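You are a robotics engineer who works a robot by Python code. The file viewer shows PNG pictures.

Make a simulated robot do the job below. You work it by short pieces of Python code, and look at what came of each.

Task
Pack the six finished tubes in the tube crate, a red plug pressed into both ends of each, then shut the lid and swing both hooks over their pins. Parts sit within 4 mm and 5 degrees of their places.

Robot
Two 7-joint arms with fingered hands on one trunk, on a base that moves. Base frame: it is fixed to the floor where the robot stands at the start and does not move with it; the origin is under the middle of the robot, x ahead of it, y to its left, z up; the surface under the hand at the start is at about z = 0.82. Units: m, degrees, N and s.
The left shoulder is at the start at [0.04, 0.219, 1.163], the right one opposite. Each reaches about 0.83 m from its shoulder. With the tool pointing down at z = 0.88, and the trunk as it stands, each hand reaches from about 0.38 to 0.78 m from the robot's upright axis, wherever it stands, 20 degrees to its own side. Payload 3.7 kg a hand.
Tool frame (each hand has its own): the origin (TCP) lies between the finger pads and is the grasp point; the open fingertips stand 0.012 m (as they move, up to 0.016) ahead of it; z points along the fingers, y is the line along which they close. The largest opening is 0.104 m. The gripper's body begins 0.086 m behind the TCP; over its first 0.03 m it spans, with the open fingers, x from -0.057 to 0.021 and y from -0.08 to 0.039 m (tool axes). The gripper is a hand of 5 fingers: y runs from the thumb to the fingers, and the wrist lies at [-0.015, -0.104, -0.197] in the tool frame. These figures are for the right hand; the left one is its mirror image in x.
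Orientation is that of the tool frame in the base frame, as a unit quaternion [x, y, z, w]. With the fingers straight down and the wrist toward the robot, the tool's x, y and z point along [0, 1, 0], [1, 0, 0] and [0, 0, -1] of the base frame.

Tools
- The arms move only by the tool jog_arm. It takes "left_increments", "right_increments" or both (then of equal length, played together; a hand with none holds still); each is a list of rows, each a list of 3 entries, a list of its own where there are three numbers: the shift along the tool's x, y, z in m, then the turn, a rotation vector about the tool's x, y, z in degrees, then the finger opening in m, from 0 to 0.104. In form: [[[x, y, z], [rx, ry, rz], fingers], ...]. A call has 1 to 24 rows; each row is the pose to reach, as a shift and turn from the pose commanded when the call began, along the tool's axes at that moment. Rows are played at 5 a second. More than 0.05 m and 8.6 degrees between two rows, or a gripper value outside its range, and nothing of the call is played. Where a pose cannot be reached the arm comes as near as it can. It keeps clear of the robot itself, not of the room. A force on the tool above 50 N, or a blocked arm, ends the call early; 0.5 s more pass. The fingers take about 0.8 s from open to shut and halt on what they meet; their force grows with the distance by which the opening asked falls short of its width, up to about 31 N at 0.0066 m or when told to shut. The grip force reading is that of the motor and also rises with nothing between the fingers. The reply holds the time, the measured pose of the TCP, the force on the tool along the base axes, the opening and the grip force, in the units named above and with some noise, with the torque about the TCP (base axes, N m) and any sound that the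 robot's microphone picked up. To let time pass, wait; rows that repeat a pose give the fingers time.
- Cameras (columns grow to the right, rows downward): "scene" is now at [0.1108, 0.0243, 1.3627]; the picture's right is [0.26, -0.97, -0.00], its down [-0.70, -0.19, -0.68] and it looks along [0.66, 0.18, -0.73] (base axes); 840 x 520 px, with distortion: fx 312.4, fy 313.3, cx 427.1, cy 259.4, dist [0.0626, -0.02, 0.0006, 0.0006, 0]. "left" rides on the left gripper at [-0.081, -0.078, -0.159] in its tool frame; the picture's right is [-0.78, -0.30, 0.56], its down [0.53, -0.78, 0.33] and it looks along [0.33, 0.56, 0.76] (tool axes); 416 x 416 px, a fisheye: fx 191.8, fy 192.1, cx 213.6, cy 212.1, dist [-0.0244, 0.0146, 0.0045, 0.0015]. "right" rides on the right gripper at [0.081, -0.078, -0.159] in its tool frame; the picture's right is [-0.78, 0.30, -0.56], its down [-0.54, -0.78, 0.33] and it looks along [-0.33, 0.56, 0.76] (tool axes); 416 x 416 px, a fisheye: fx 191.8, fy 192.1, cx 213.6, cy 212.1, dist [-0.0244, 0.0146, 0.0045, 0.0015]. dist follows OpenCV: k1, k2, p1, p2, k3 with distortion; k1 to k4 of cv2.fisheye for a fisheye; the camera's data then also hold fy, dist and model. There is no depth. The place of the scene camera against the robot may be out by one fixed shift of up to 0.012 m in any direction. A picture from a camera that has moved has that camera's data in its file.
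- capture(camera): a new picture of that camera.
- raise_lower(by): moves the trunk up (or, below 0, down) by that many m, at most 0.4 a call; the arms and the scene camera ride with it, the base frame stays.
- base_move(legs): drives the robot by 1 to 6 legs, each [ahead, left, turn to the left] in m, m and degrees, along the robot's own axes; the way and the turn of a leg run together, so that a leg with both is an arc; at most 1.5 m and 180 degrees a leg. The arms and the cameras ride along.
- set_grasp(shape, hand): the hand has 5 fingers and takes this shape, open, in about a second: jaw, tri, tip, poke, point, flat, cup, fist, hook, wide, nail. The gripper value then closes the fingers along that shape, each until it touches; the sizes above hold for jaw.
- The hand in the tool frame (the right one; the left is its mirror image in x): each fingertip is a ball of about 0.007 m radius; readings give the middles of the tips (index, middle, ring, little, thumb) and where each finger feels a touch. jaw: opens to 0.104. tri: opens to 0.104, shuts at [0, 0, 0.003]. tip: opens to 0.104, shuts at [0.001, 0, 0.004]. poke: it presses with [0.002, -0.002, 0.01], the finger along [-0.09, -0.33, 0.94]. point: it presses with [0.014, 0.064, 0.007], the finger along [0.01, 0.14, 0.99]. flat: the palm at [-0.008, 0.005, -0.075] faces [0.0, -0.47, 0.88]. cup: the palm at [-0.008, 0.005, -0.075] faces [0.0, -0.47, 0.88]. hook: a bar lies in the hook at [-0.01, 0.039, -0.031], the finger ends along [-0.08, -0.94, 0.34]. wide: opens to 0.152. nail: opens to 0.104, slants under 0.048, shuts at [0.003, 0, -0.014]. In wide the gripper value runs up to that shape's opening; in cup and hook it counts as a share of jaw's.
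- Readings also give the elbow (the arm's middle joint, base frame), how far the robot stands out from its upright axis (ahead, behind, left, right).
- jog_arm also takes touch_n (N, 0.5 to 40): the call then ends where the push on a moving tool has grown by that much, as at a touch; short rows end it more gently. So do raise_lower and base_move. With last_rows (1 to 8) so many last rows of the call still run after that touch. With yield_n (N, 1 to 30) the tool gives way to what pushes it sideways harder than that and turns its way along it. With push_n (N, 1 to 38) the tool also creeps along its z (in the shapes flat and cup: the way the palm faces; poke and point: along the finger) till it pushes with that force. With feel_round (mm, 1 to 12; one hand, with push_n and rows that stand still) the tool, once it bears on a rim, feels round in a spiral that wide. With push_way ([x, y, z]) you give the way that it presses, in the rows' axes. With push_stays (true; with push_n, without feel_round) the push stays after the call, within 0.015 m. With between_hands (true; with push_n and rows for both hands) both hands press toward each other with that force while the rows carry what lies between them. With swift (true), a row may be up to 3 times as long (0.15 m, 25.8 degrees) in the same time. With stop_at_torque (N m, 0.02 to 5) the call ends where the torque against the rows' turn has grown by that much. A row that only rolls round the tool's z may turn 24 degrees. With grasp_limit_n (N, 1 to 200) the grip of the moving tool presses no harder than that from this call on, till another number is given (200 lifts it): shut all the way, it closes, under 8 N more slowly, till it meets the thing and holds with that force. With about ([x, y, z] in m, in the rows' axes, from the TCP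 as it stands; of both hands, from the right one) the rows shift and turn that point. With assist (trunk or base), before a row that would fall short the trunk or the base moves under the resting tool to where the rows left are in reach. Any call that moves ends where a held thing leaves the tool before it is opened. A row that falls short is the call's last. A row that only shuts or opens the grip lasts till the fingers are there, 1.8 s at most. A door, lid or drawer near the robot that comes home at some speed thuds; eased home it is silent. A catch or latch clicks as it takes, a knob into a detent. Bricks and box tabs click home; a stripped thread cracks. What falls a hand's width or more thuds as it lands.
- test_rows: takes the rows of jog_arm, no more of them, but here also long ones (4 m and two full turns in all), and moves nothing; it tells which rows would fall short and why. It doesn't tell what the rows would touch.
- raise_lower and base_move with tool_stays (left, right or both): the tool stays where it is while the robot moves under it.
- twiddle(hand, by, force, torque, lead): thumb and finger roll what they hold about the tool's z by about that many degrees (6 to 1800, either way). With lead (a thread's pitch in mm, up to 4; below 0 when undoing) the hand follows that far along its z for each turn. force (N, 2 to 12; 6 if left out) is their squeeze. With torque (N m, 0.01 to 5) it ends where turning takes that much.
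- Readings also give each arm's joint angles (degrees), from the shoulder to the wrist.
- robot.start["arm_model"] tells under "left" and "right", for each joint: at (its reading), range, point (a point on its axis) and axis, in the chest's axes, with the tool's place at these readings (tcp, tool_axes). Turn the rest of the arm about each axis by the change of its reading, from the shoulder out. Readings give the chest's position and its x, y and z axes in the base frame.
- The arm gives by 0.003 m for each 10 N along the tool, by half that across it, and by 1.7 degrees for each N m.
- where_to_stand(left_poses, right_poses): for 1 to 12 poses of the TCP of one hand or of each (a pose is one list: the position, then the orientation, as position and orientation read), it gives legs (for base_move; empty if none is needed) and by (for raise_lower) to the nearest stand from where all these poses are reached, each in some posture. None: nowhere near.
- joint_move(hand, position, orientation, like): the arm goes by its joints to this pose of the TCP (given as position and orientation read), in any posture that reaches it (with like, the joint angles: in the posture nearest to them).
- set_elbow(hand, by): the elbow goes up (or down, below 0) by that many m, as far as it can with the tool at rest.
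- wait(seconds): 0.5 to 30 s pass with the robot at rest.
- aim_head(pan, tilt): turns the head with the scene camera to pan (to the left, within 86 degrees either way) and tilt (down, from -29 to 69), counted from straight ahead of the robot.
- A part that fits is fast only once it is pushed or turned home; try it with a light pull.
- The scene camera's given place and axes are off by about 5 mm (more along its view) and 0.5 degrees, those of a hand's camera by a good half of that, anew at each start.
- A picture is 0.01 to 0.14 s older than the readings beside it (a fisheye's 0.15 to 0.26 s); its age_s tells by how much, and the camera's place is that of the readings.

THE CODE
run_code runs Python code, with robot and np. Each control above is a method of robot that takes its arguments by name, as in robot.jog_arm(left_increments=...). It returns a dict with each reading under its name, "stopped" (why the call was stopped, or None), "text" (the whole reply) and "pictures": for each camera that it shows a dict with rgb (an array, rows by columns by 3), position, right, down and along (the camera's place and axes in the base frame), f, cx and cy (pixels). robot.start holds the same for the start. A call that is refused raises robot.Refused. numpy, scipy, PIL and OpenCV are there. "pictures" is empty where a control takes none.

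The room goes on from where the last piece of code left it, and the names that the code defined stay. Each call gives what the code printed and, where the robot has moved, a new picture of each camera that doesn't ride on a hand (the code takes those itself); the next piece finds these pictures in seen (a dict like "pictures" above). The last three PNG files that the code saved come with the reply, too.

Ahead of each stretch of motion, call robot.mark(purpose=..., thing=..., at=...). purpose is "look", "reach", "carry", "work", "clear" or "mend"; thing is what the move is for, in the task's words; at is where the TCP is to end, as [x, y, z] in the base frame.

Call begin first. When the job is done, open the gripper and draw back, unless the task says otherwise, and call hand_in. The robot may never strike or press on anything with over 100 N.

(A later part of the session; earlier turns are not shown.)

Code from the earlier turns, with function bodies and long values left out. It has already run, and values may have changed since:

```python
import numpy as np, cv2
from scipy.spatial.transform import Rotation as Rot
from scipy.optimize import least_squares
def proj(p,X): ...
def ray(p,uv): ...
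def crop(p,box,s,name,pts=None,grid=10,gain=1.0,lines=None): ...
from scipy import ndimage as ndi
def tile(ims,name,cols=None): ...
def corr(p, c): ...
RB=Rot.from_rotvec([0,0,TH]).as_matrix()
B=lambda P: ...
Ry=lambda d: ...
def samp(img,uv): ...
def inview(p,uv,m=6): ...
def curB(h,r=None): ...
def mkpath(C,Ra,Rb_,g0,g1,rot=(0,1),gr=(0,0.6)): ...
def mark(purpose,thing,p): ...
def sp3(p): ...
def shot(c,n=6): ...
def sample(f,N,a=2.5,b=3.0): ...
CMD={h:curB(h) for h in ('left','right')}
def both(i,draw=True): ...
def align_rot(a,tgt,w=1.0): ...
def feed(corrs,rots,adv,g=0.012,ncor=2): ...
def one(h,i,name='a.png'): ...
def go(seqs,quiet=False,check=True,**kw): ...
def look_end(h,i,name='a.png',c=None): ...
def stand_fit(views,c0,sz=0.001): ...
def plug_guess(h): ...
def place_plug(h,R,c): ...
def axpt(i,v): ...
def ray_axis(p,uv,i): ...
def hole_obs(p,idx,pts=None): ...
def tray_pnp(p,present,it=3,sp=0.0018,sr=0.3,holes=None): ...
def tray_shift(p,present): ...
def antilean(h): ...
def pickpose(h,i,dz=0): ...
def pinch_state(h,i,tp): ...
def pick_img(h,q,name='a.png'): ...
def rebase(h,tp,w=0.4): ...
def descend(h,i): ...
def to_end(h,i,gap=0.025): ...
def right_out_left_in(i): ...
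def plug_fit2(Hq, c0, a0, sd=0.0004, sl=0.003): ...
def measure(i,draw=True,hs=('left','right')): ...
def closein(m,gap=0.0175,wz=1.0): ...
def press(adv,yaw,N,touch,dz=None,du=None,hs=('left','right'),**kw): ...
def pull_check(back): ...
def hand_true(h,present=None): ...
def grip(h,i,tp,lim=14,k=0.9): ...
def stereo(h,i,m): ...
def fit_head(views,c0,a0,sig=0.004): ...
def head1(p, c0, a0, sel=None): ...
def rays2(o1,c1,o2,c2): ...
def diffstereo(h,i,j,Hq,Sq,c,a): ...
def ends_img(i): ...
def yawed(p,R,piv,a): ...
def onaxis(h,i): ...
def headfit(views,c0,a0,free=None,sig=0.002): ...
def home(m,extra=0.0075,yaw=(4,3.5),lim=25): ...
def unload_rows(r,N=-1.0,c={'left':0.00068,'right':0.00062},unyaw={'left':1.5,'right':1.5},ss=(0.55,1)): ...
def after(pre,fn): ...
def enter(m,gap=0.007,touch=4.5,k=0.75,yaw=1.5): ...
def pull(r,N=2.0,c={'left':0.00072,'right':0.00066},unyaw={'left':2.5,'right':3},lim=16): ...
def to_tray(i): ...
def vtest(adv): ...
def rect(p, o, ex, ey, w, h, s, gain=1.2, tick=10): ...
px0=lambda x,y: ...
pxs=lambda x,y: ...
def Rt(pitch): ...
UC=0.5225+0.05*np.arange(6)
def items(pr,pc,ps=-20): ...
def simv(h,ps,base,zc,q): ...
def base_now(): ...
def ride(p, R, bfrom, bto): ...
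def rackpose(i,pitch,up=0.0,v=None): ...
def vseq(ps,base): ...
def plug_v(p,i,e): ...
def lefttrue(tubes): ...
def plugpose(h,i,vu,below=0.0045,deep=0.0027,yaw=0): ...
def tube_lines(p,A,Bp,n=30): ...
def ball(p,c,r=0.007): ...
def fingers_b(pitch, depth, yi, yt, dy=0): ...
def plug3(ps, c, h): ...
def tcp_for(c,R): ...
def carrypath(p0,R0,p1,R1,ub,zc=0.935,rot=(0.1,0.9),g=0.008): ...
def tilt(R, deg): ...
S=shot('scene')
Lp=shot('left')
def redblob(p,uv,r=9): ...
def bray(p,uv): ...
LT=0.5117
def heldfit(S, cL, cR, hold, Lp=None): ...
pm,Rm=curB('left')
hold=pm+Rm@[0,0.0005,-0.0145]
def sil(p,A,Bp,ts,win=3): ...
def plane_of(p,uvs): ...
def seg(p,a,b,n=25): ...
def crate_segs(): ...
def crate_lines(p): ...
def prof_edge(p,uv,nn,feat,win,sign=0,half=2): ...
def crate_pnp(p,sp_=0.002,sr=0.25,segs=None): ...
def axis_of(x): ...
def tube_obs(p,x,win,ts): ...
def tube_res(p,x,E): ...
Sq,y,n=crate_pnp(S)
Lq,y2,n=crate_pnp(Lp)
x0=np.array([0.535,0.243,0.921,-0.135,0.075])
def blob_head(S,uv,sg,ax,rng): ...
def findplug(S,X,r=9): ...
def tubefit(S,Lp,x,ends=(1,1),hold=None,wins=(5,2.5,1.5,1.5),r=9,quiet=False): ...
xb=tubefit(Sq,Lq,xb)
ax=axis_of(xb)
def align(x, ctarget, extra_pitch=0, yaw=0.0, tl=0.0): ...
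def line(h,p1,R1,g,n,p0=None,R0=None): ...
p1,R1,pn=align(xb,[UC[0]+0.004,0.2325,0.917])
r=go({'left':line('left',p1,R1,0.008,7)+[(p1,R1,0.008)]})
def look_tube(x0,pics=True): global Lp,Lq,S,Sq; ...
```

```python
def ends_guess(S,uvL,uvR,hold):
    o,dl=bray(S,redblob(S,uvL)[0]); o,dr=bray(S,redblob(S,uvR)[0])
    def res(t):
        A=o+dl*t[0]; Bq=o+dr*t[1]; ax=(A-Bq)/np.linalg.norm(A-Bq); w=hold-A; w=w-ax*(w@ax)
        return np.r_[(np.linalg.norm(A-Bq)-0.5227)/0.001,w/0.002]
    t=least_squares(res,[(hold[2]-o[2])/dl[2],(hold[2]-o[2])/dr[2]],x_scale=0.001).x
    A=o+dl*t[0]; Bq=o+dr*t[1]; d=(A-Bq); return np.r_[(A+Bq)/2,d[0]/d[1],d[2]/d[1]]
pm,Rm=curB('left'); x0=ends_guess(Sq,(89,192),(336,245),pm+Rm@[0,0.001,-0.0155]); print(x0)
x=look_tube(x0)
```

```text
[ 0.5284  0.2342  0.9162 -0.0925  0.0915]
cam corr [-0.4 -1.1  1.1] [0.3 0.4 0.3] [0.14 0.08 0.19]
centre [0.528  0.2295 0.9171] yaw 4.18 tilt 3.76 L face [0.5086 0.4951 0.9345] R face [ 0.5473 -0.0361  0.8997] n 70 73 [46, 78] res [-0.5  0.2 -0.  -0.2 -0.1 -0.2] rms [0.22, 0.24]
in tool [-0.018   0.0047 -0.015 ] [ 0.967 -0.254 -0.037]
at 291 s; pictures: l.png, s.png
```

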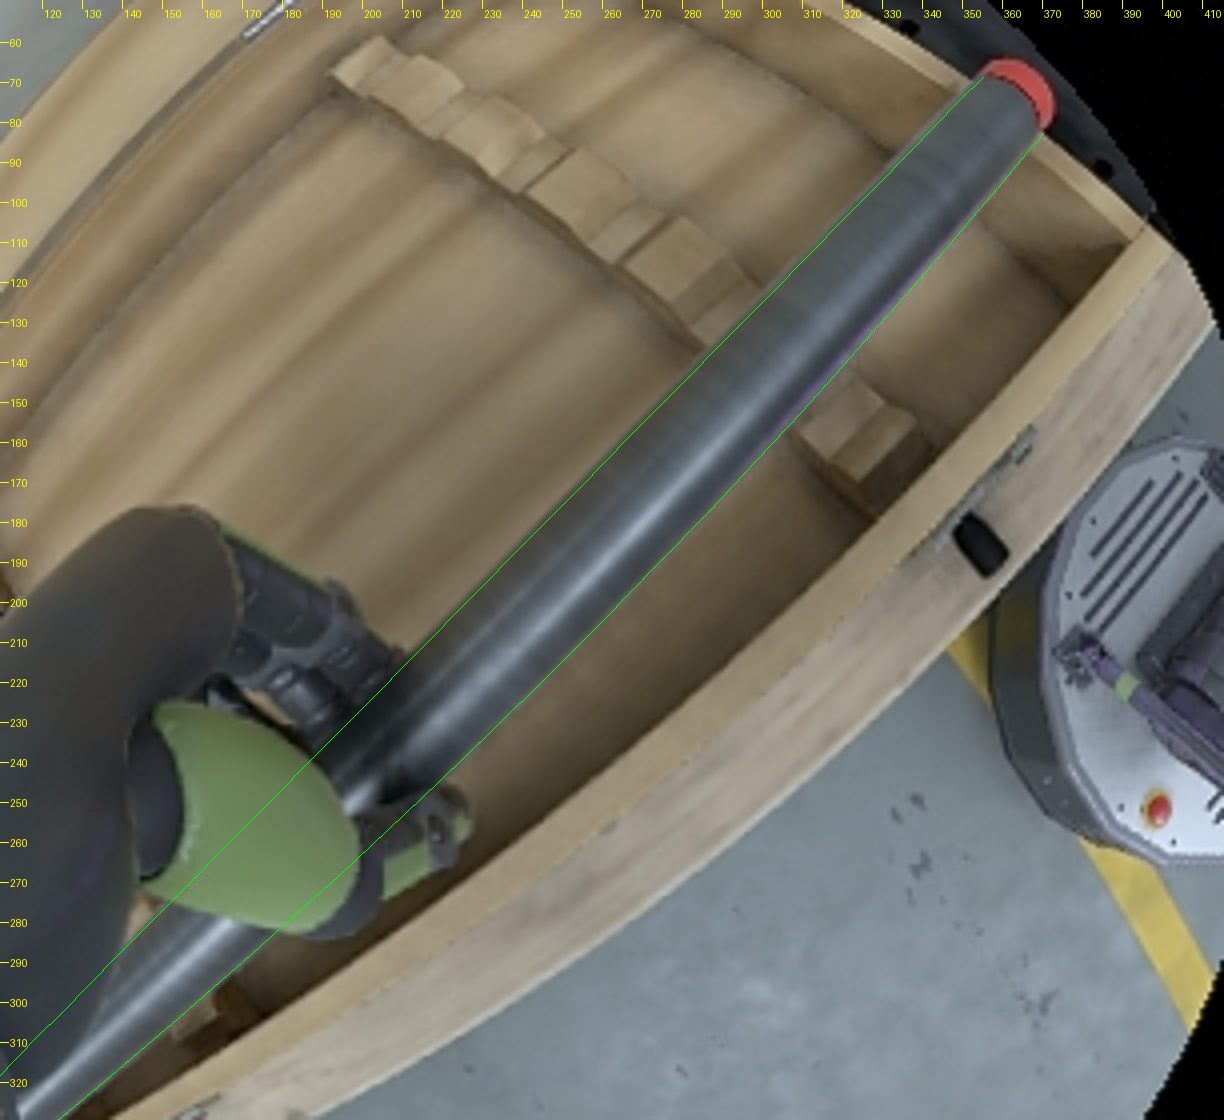

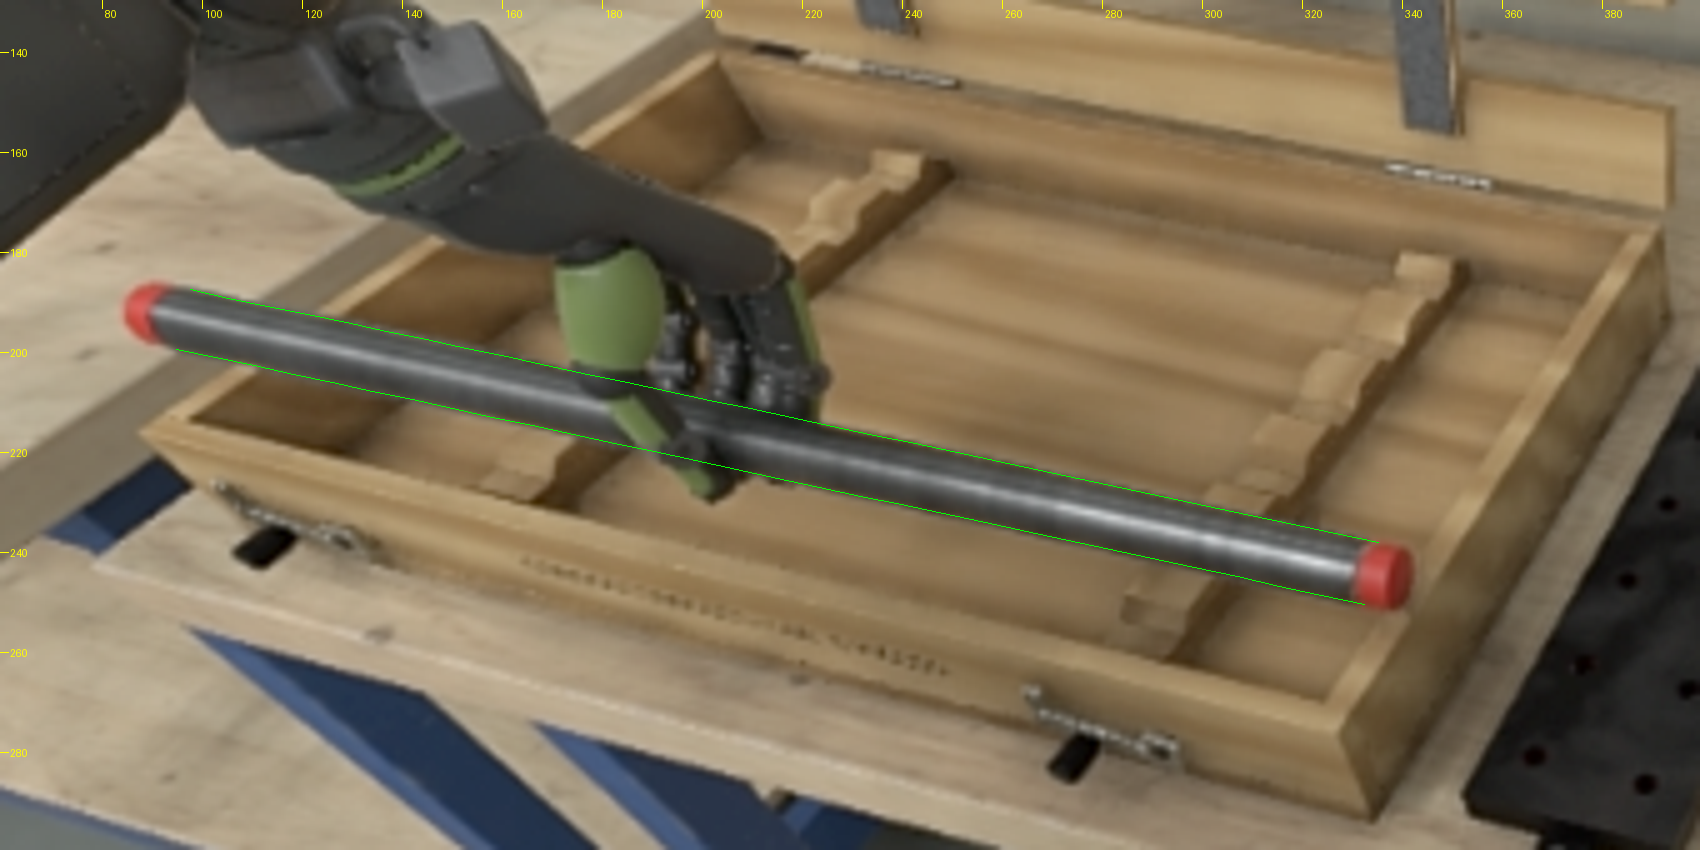

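```python
ct=np.array([0.5339,0.2115,0.8775])
p1,R1,pn=align(x,ct,yaw=3.1,tl=-4.5)
# take back 4 degrees of the hand's twist against the tube
pc,Rc=CMD['left']; pm,Rm=curB('left')
Q=Rot.from_rotvec(R1[:,2]*np.radians(-4)).as_matrix(); t=axis_of([0,0,0,-np.radians(3.1),np.radians(-4.5)])
print((R1.T@t).round(3),((Q@R1).T@t).round(3)); R1=Q@R1
print(p1,pn,R1)
mark('mend','tube 1: rest it to slide the grip',p1)
f=mkpath([pc,pc+[0.003,-0.018,-0.004],p1+[0,0,0.012],p1],Rc,R1,0.008,0.008,rot=(0,0.95))
r=go({'left':sample(f,10,a=2,b=4)},touch_n=7)
print(r['left_fingertips'])
x=look_tube(np.r_[ct,-np.radians(3.1),np.radians(-4.5)])
```

```text
[ 0.966 -0.254 -0.049] [ 0.981 -0.186 -0.049]
[0.5215 0.2278 0.8592] [0.5273 0.228  0.8615] [[ 0.1039  0.9307 -0.3507]
 [ 0.9766 -0.1621 -0.141 ]
 [-0.1881 -0.3279 -0.9258]]
  L p[0.524  0.2389 0.8938] F[ -0.7   3.1 -18.2] T[-0.02  0.15  0.03] gap 0.0103 gf 10.1 elbow[0.23 0.16 1.13] q[ 67  76 -66  59  96 -76 -26]
  t 293.0 chest z 1.158 stopped: stopped in row 4 (left hand): the force on the tool changed by as much as was asked; the commanded pose now lies on the row's line, as far along as the tool got ['left_touch: [[-0.0073, 0.0185, -0.0051], [0.0099, 0.0076, -0.0012], [0.0278, 0.007, -0.0043], [0.0432, 0.0073, -0.0126], [-0.002, -0.0078, -0.0061]]', "left joints allow a turn about the tool's z of: [30.0, -140.0]", "stopped in row 4 (left hand): the force on the tool changed by as much as was asked; the commanded pose now lies on the row's line, as far along as the tool got"]
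[[-0.0064, 0.0163, 0.0045], [0.011, 0.0102, 0.0039], [0.0274, 0.009, 0.0005], [0.0444, 0.011, -0.0105], [-0.003, -0.0092, 0.0016]]
cam corr [-1.6 -0.7  1.3] [ 0.2  0.4 -0.5] [0.25 0.02 0.18]
Traceback (most recent call last):
  File "code185", line 18, in look_tube
    x=tubefit(Sq,Lq,x0,wins=(9,5,2.5,1.5,1.5),r=12); ax=axis_of(x); pm,Rm=curB('left'); print('in tool',(Rm.T@(x[:3]-pm)).round(4),(Rm.T@ax).round(3))
  File "code184", line 12, in tubefit
    if ok: UV[sg]=findplug(S,x[:3]+sg*axis_of(x)*0.261,r)[0]
                  ~~~~~~~~^^^^^^^^^^^^^^^^^^^^^^^^^^^^^^^
  File "code184", line 7, in findplug
    for k in range(3): uv,n=redblob(S,uv,r)
                            ~~~~~~~^^^^^^^^
  File "code180", line 2, in redblob
    x0,y0=int(uv[0])-r,int(uv[1])-r; a=p['rgb'][y0:y0+2*r+1,x0:x0+2*r+1].astype(float)
          ~~~^^^^^^^
ValueError: cannot convert float NaN to integer
at 293 s; pictures: scene
```

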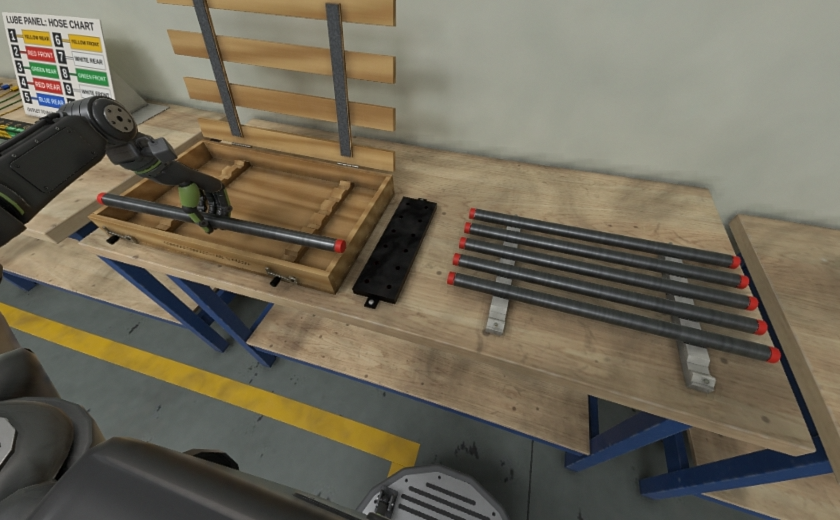

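```python
def blobs(S,box=(40,120,420,300)):
    a=S['rgb'].astype(float); m=(a[...,0]>1.9*a[...,1])&(a[...,0]>110)&(a[...,0]>1.9*a[...,2]); lab,n=ndi.label(m); out=[]
    for k in range(1,n+1):
        yy,xx=np.nonzero(lab==k)
        if len(xx)>=8 and box[0]<xx.mean()<box[2] and box[1]<yy.mean()<box[3]: out.append((xx.mean(),yy.mean(),len(xx)))
    return np.array(out)
def auto_guess(S,x0,hold):
    bl=blobs(S); ax=axis_of(x0); uv=proj(S,B(np.array([x0[:3]+ax*0.261,x0[:3]-ax*0.261])))
    k=[np.argmin(np.linalg.norm(bl[:,:2]-u,axis=1)) for u in uv]
    return ends_guess(S,bl[k[0],:2],bl[k[1],:2],hold)
pm,Rm=curB('left'); x=look_tube(auto_guess(Sq,x,pm+Rm@[0,0.001,-0.015]))
tile([crop(S,(310,220,365,275),14,None,gain=1.3),crop(Lp,(330,50,400,120),11,None,gain=1.3)],'a.png')
```

```text
cam corr [-1.6 -0.7  1.3] [ 0.1  0.5 -0.5] [0.27 0.03 0.18]
centre [0.5294 0.2252 0.9099] yaw 4.26 tilt 2.88 L face [0.5097 0.491  0.9232] R face [ 0.5492 -0.0406  0.8965] n 80 73 [16, 81] res [ 1.  -0.3  0.1 -0.2  0.2 -0. ] rms [0.78, 0.2]
in tool [-0.0143  0.0014 -0.0164] [ 0.968 -0.245 -0.057]
at 293 s; pictures: l.png, s.png, a.png
```

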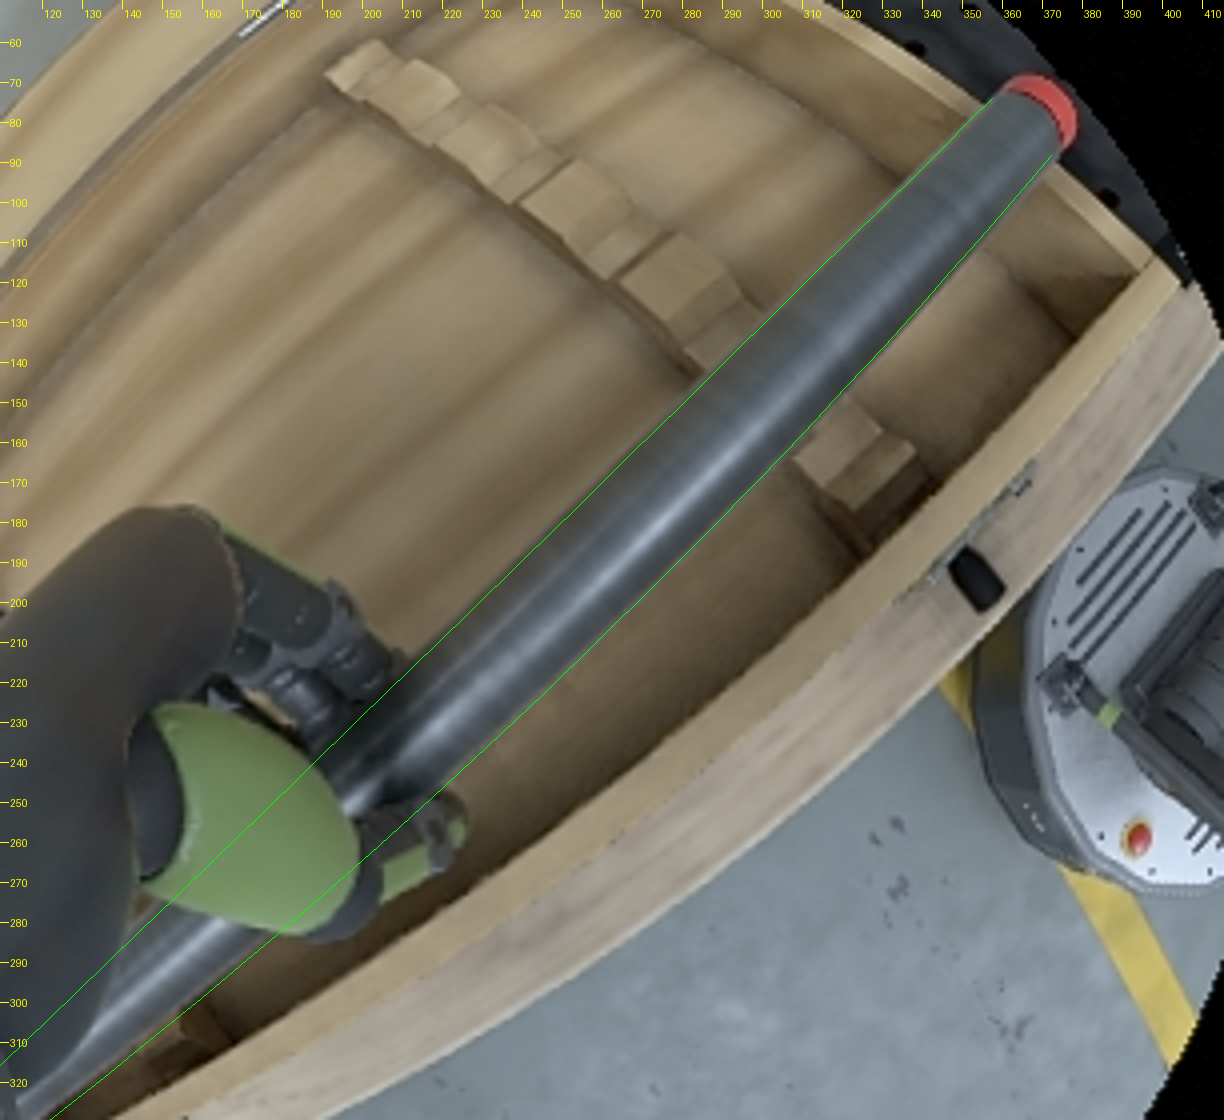

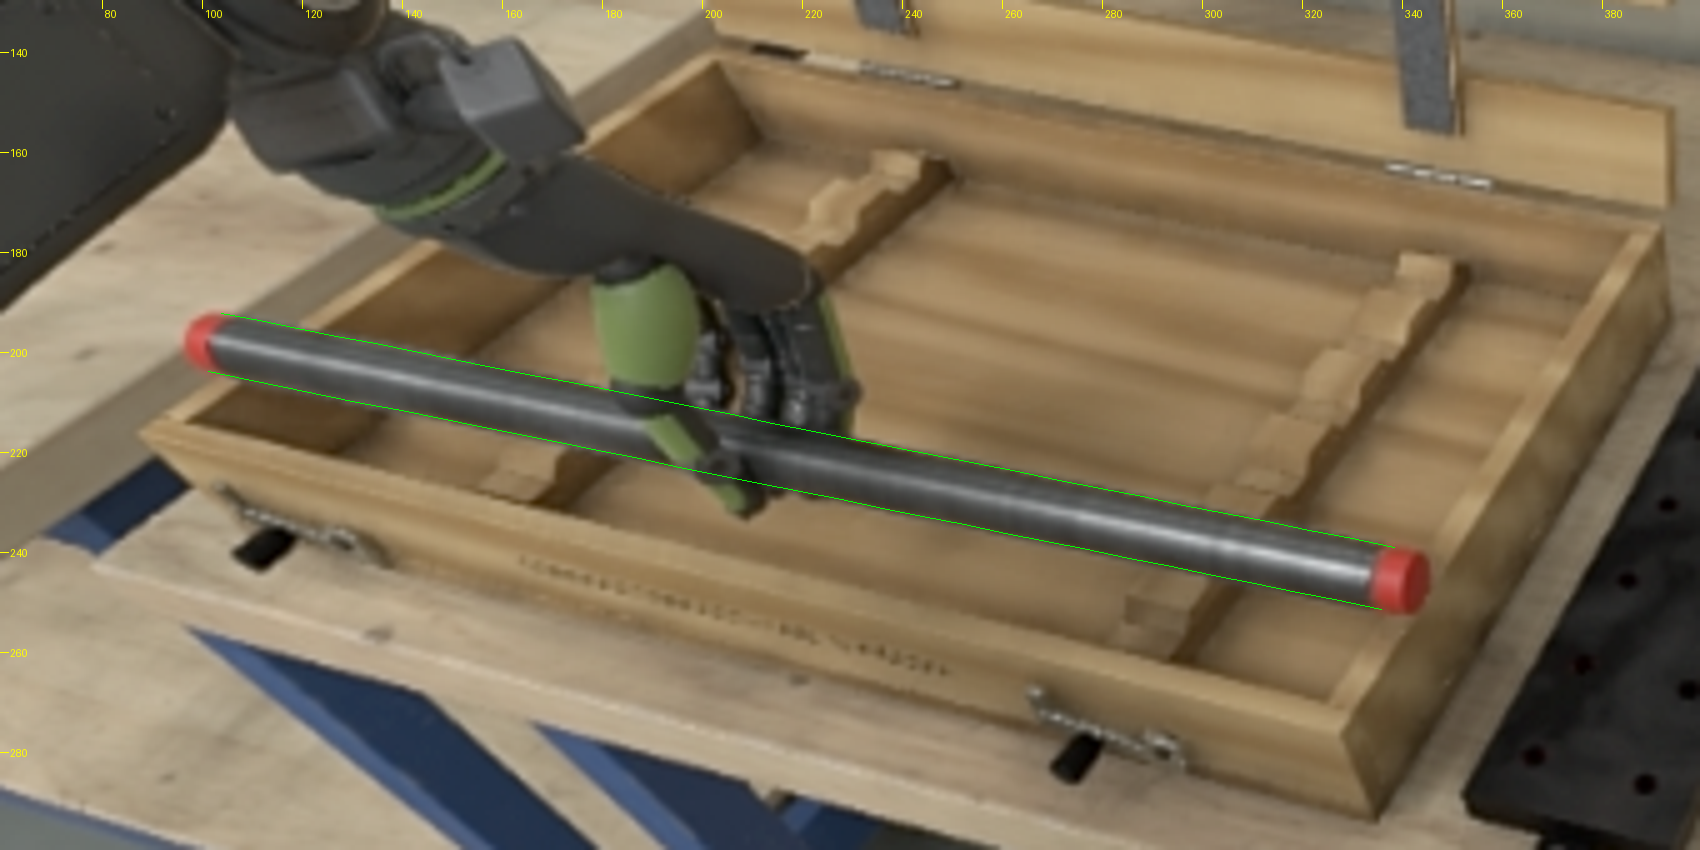

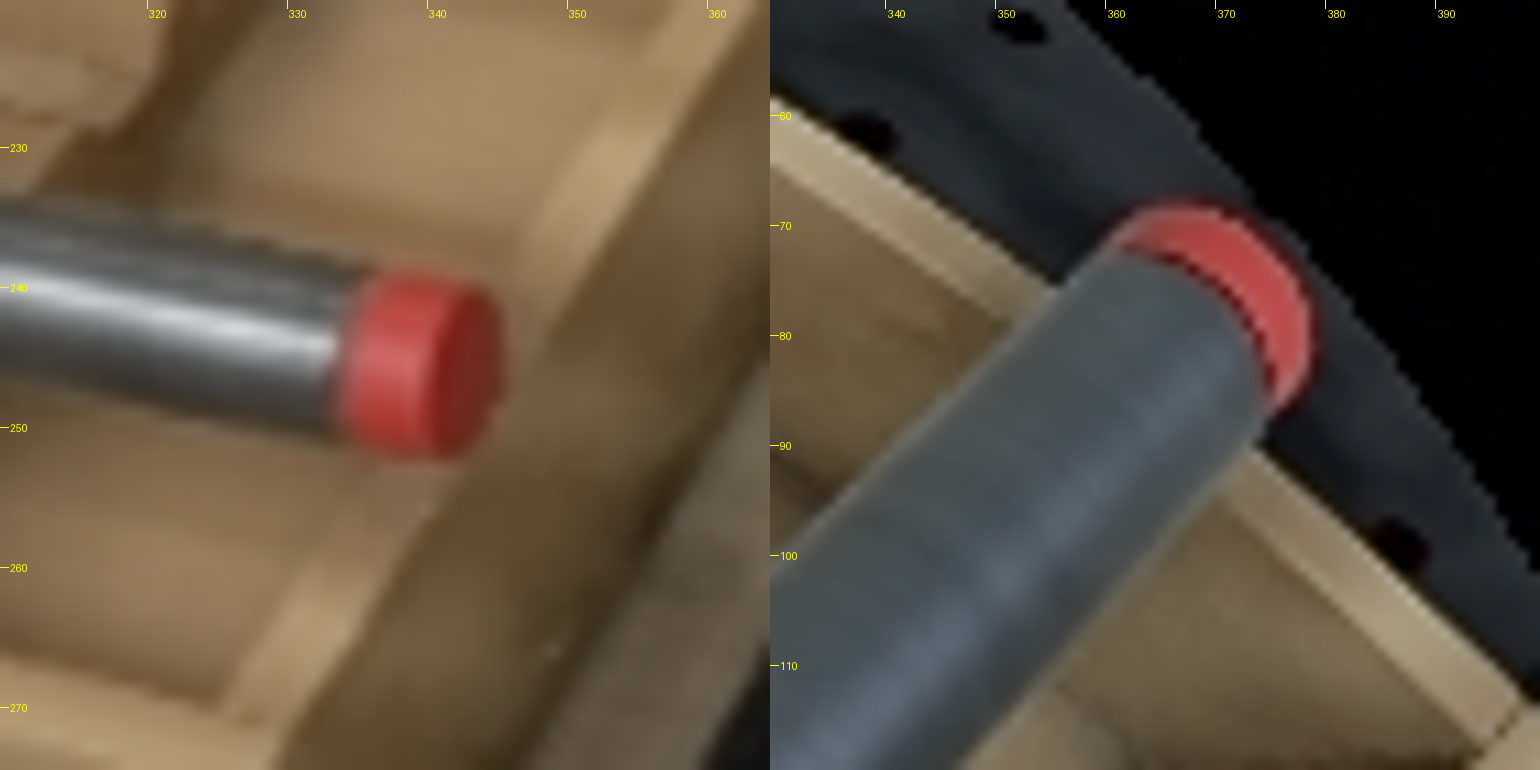

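```python
x=np.array([0.529,0.2245,0.9085,-np.radians(4.2),np.radians(2.3)])
ct=np.array([0.5339,0.2245,0.8765])
p1,R1,pn=align(x,ct,yaw=3.2,tl=-4.5)
pc,Rc=CMD['left']; print(pc,curB('left')[0],p1,pn)
mark('mend','tube 1: rest it to slide the grip',p1)
r=go({'left':line('left',p1,R1,0.008,9)},touch_n=9)
print(r['left_fingertips'])
pm,Rm=curB('left'); S=shot('scene'); print(blobs(S))
crop(S,(60,130,400,300),5,'s.png',gain=1.3,grid=20); Lp=shot('left'); crop(Lp,(110,50,416,330),4,'l.png',gain=1.4)
```

```text
[0.524  0.2389 0.8938] [0.524  0.2389 0.8938] [0.5293 0.2372 0.8602] [0.5293 0.2372 0.8602]
  L p[0.5288 0.2391 0.8638] F[ -3.6   2.2 -13.4] T[0.01 0.04 0.05] gap 0.0103 gf 11.4 elbow[0.25 0.16 1.11] q[ 64  70 -65  46 103 -77 -36]
  t 295.2 chest z 1.159 stopped: None ['left_touch: [[-0.0069, 0.0166, -0.0055], [0.0103, 0.0074, -0.0003], [0.0256, 0.0057, -0.0044], [0.0429, 0.0064, -0.0114], [-0.0018, -0.0089, -0.0066]]', "left joints allow a turn about the tool's z of: [10.0, -130.0]"]
[[-0.0065, 0.014, 0.0041], [0.011, 0.0102, 0.0039], [0.0263, 0.0089, 0.0003], [0.0437, 0.0113, -0.0126], [-0.0031, -0.0107, 0.0018]]
[[124.2083 213.9167  24.    ]
 [337.1579 244.5658  76.    ]]
at 295 s; pictures: scene, s.png, l.png
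```

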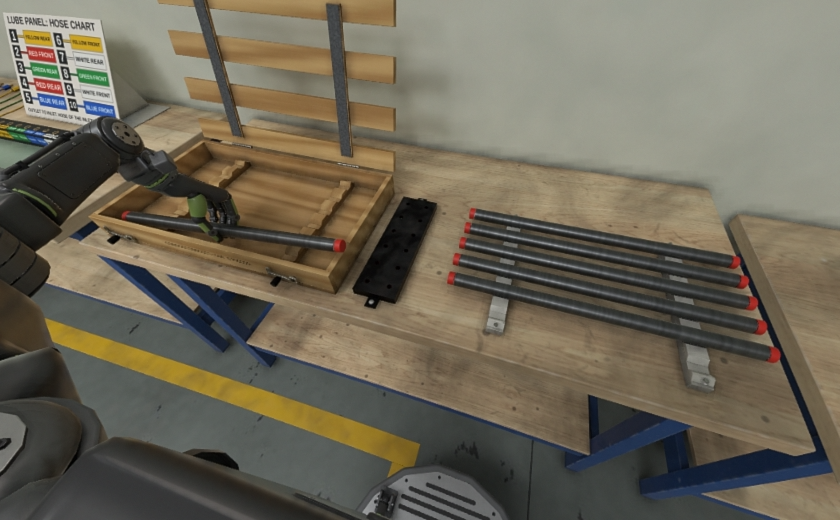

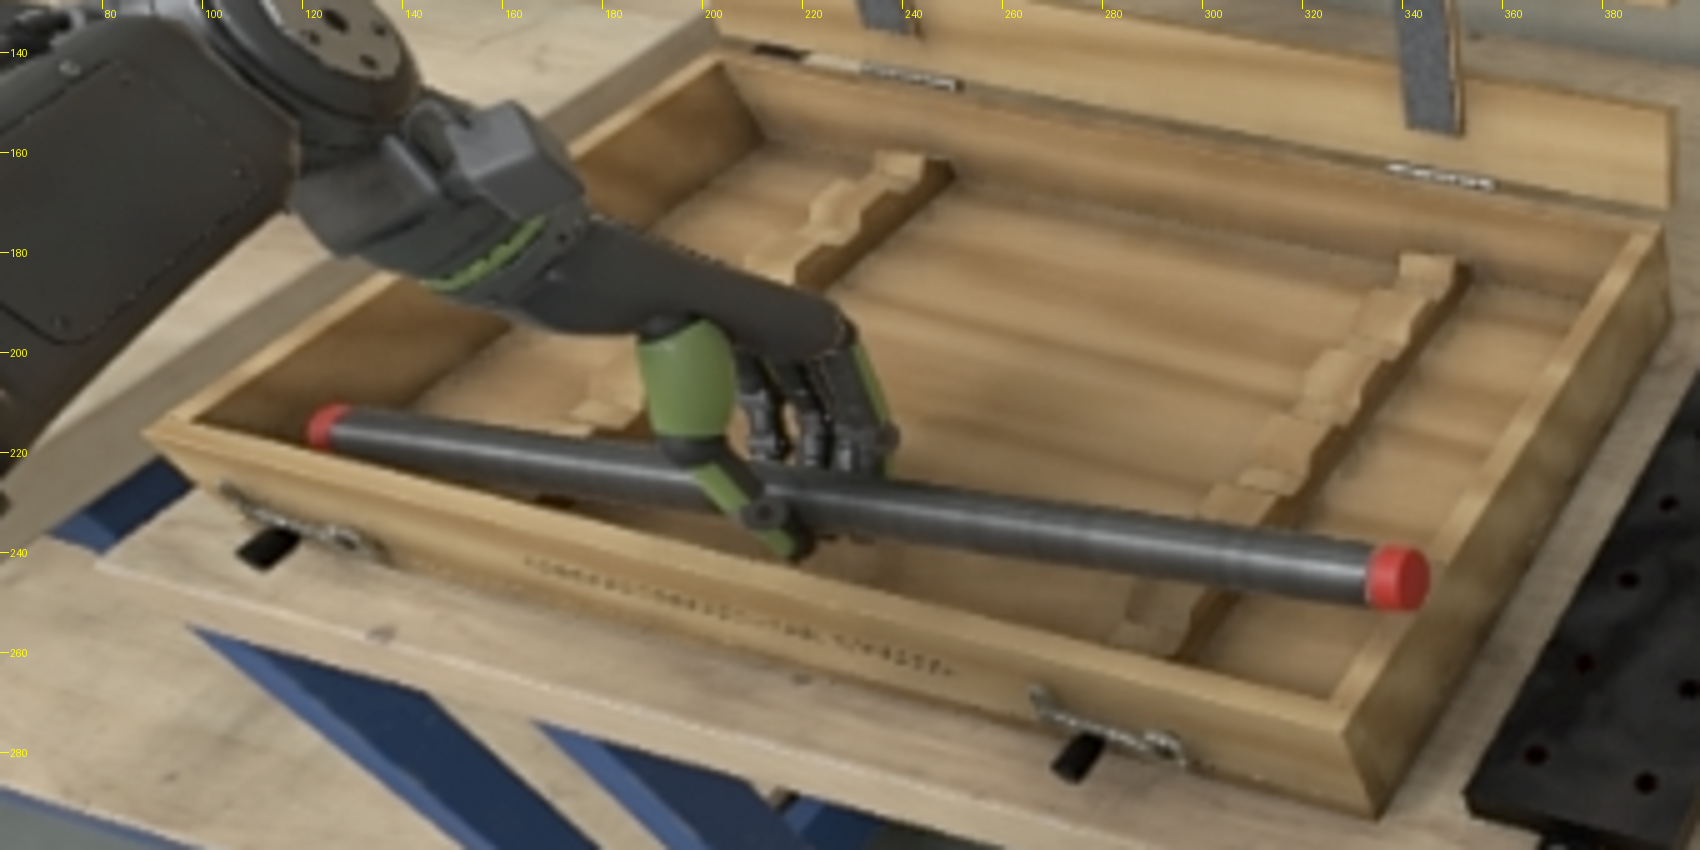

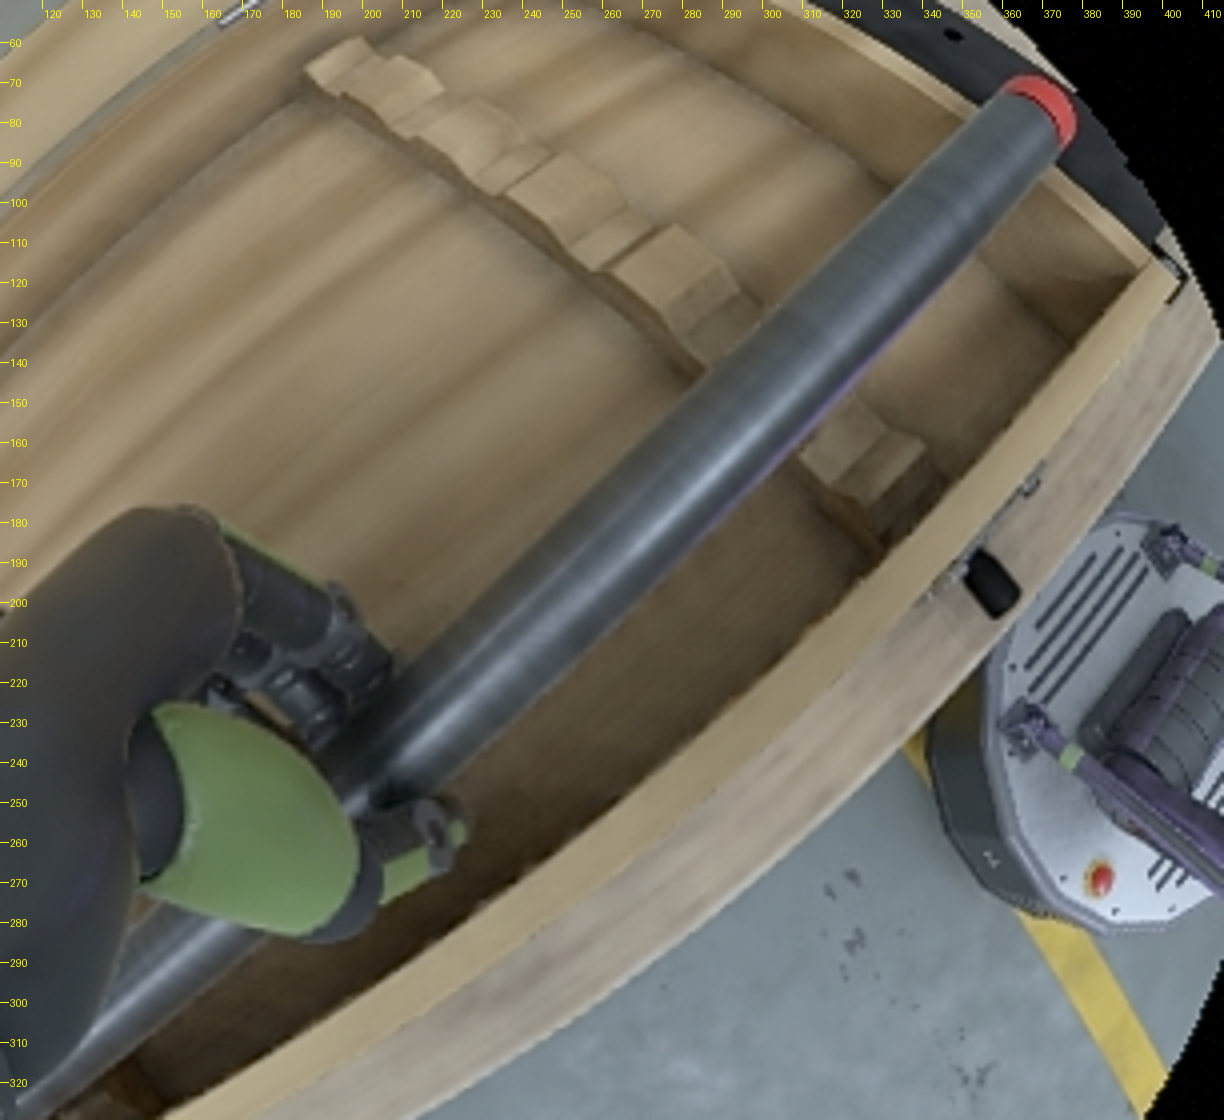

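```python
def tubefit(S,Lp,x,ends=(1,1),hold=None,wins=(5,2.5,1.5,1.5),r=9,quiet=False,lplug=True):
    x=np.array(x,float); UV=[]
    for p,sg,ok in ((S,1,ends[0]),(S,-1,ends[1]),(Lp,-1,lplug and Lp is not None)):
        if not ok: continue
        X=x[:3]+sg*axis_of(x)*0.261; uv=proj(p,B(X))[0]
        if p is Lp and np.hypot(uv[0]-213.6,uv[1]-212.1)>212: continue
        try:
            uv,n=findplug(p,X,r if p is S else 14)
            if n>8: UV.append((p,sg,uv))
        except Exception: pass
    for it,win in enumerate(wins):
        EL=tube_obs(Lp,x,win,np.r_[np.linspace(-0.245,-0.02,40),np.linspace(0.05,0.16,8)]) if Lp is not None else np.zeros((0,5))
        ES=tube_obs(S,x,min(win,2.5),np.r_[np.linspace(-0.24,-0.04,20),np.linspace(0.06,0.24,18)])
        ax=axis_of(x); H=[]
        for p,sg,uv in UV:
            o=RB.T@p['position']
            try:
                if it<2 and p is S: d,n,c=blob_head(p,uv,sg,ax,np.linalg.norm(x[:3]+sg*ax*0.261-o))
                elif it<2: continue
                else:
                    c,n=head1(p,x[:3]+sg*ax*LT/2,-sg*ax); d=(c-o)/np.linalg.norm(c-o)
                if n>=14: H.append((sg,d,n,o,p['f']))
            except Exception as e: pass
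        def res(x):
            r=np.r_[tube_res(Lp,x,EL)/0.6 if len(EL) else [],tube_res(S,x,ES)/0.5 if len(ES) else []]; r=np.sign(r)*np.sqrt(np.log1p(r*r))*0.5
            ax=axis_of(x); rr=[]
            for sg,d,n,o,f in H:
                w=x[:3]+sg*ax*LT/2-o; rr+=list((w/np.linalg.norm(w)-d)*f/0.3*min(1,n/50))
            if hold is not None:
                w=hold-x[:3]; rr+=list((w-ax*(w@ax))/0.002)
            return np.r_[r,rr]
        s=least_squares(res,x,x_scale=0.001); x=s.x
    ax=axis_of(x)
    if not quiet:
        print('centre',x[:3].round(4),'yaw %.2f tilt %.2f'%tuple(np.degrees([-x[3],x[4]])),'L face',(x[:3]+ax*0.26685).round(4),'R face',(x[:3]-ax*0.26685).round(4),'n',len(EL),len(ES),[h[2] for h in H],'res',s.fun[len(EL)+len(ES):].round(1),
          'rms',[round(float(np.median(np.abs(tube_res(p,x,E)))),2) for p,E in ((Lp,EL),(S,ES)) if len(E)])
    return x
x=look_tube(np.r_[0.5339,0.2245,0.878,-np.radians(3.2),np.radians(-4.3)])
ax=axis_of(x); print([ (x[:3]+ax*(v-x[1])/ax[1]).round(4) for v in (-0.029,0.0975,0.39,0.42)])
```

```text
cam corr [-1.5 -0.7  1. ] [ 0.   1.5 -1.6] [0.16 0.07 0.31]
centre [0.5343 0.2241 0.88  ] yaw 2.56 tilt -4.59 L face [0.5224 0.4898 0.8587] R face [ 0.5461 -0.0417  0.9012] n 58 66 [27, 81] res [-0.2  0.  -0.1 -0.3 -0.  -0.3] rms [0.19, 0.12]
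in tool [-0.0171  0.0029 -0.0147] [ 0.973 -0.227 -0.051]
[array([ 0.5456, -0.029 ,  0.9002]), array([0.5399, 0.0975, 0.8901]), array([0.5268, 0.39  , 0.8667]), array([0.5255, 0.42  , 0.8643])]
at 295 s; pictures: l.png, s.png
```

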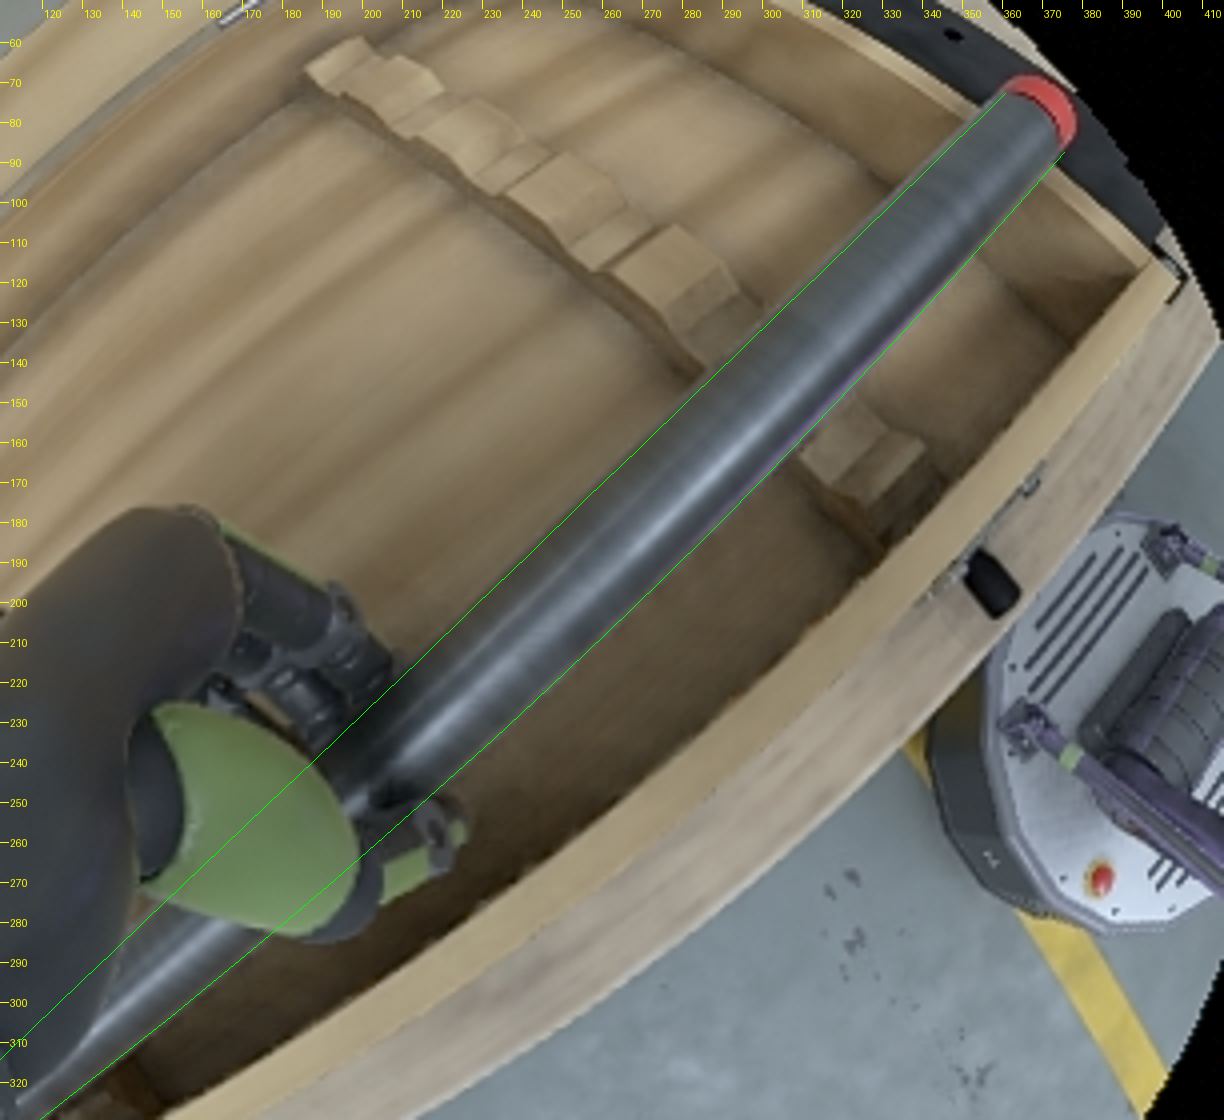

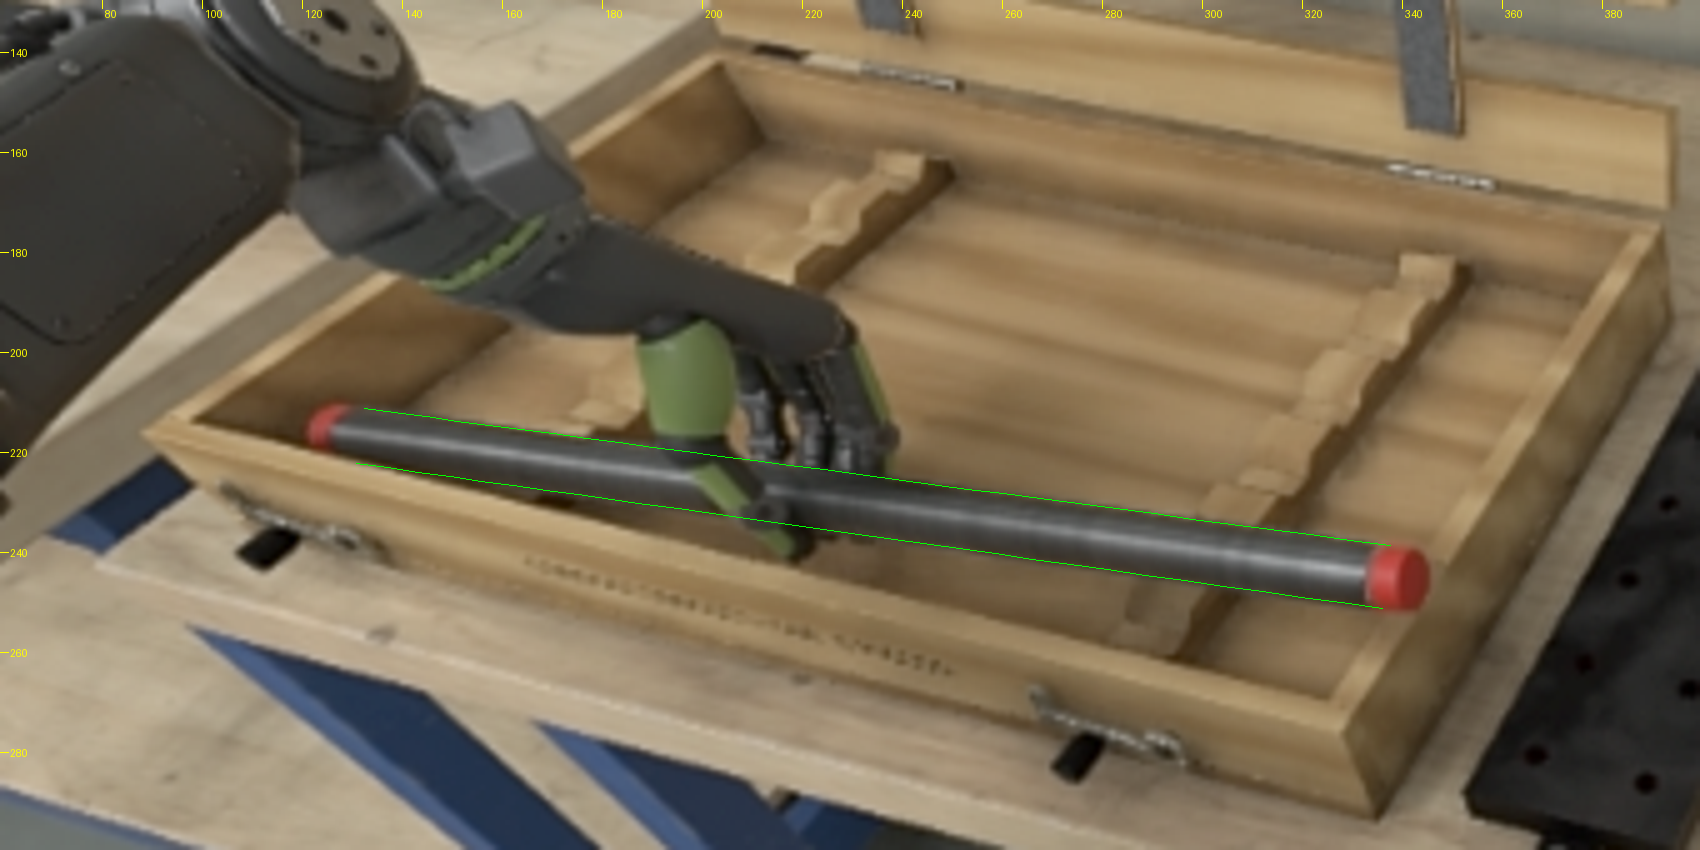

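```python
def grip_pose(x,pitch,xo,depth):
    ax=axis_of(x); R=Rt(pitch); k=np.cross(R[:,0],ax); R=Rot.from_rotvec(k).as_matrix()@R
    return x[:3]-R@np.array([xo,0.0003,-depth]),R
xs=np.array([0.533,0.224,0.879,-np.radians(2.85),np.radians(-4.7)])
p1,R1=grip_pose(xs,20,0.012,0.007); pc,Rc=CMD['left']; pm,Rm=curB('left'); print(pc,p1)
mark('mend','tube 1: slide the grip to its middle',p1)
seq=[(pc,Rc,0.012),(pc+[-0.001,0,0.001],Rc,0.017),(pc+[-0.001,0,0.002],Rc,0.023)]
f=mkpath([pc+[-0.001,0,0.002],p1],Rc,R1,0.03,0.03); seq+=sample(f,5,a=2,b=2)
r=go({'left':seq})
print(r['left_fingertips'])
x=look_tube(xs); ax=axis_of(x); print([ (x[:3]+ax*(v-x[1])/ax[1]).round(4) for v in (-0.029,0.0975,0.39,0.42)])
```

```text
[0.5293 0.2372 0.8602] [0.5309 0.2114 0.8735]
  L p[0.5303 0.2103 0.8757] F[ 2.6  1.4 -2.4] T[ 0.03  0.03 -0.06] gap 0.0322 gf 0.2 elbow[0.21 0.17 1.13] q[ 62  78 -66  68  94 -68  -8]
  t 298.2 chest z 1.1596 stopped: None ['left_touch: [[-0.0049, 0.0167, 0.0026], [0.0107, 0.0169, 0.0026], [0.0288, 0.0181, -0.0009], -, -]', "left joints allow a turn about the tool's z of: [40.0, -130.0]"]
[[-0.0059, 0.0225, 0.004], [0.0109, 0.023, 0.0036], [0.028, 0.0234, 0.0], [0.0432, 0.0245, -0.012], [0.0, -0.0236, 0.001]]
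cam corr [-1.7 -0.8  0.7] [ 0.4  0.6 -2.1] [0.01 0.05 0.18]
centre [0.5328 0.2254 0.8784] yaw 2.89 tilt -4.48 L face [0.5194 0.4912 0.8576] R face [ 0.5462 -0.0403  0.8992] n 56 68 [25, 83] res [-0.7  0.3  0.1 -0.3 -0.2 -0.3] rms [0.21, 0.14]
in tool [ 0.0147  0.0017 -0.0048] [ 1.    -0.004 -0.007]
[array([ 0.5456, -0.029 ,  0.8983]), array([0.5392, 0.0975, 0.8884]), array([0.5245, 0.39  , 0.8655]), array([0.523 , 0.42  , 0.8632])]
at 298 s; pictures: scene, l.png, s.png
```

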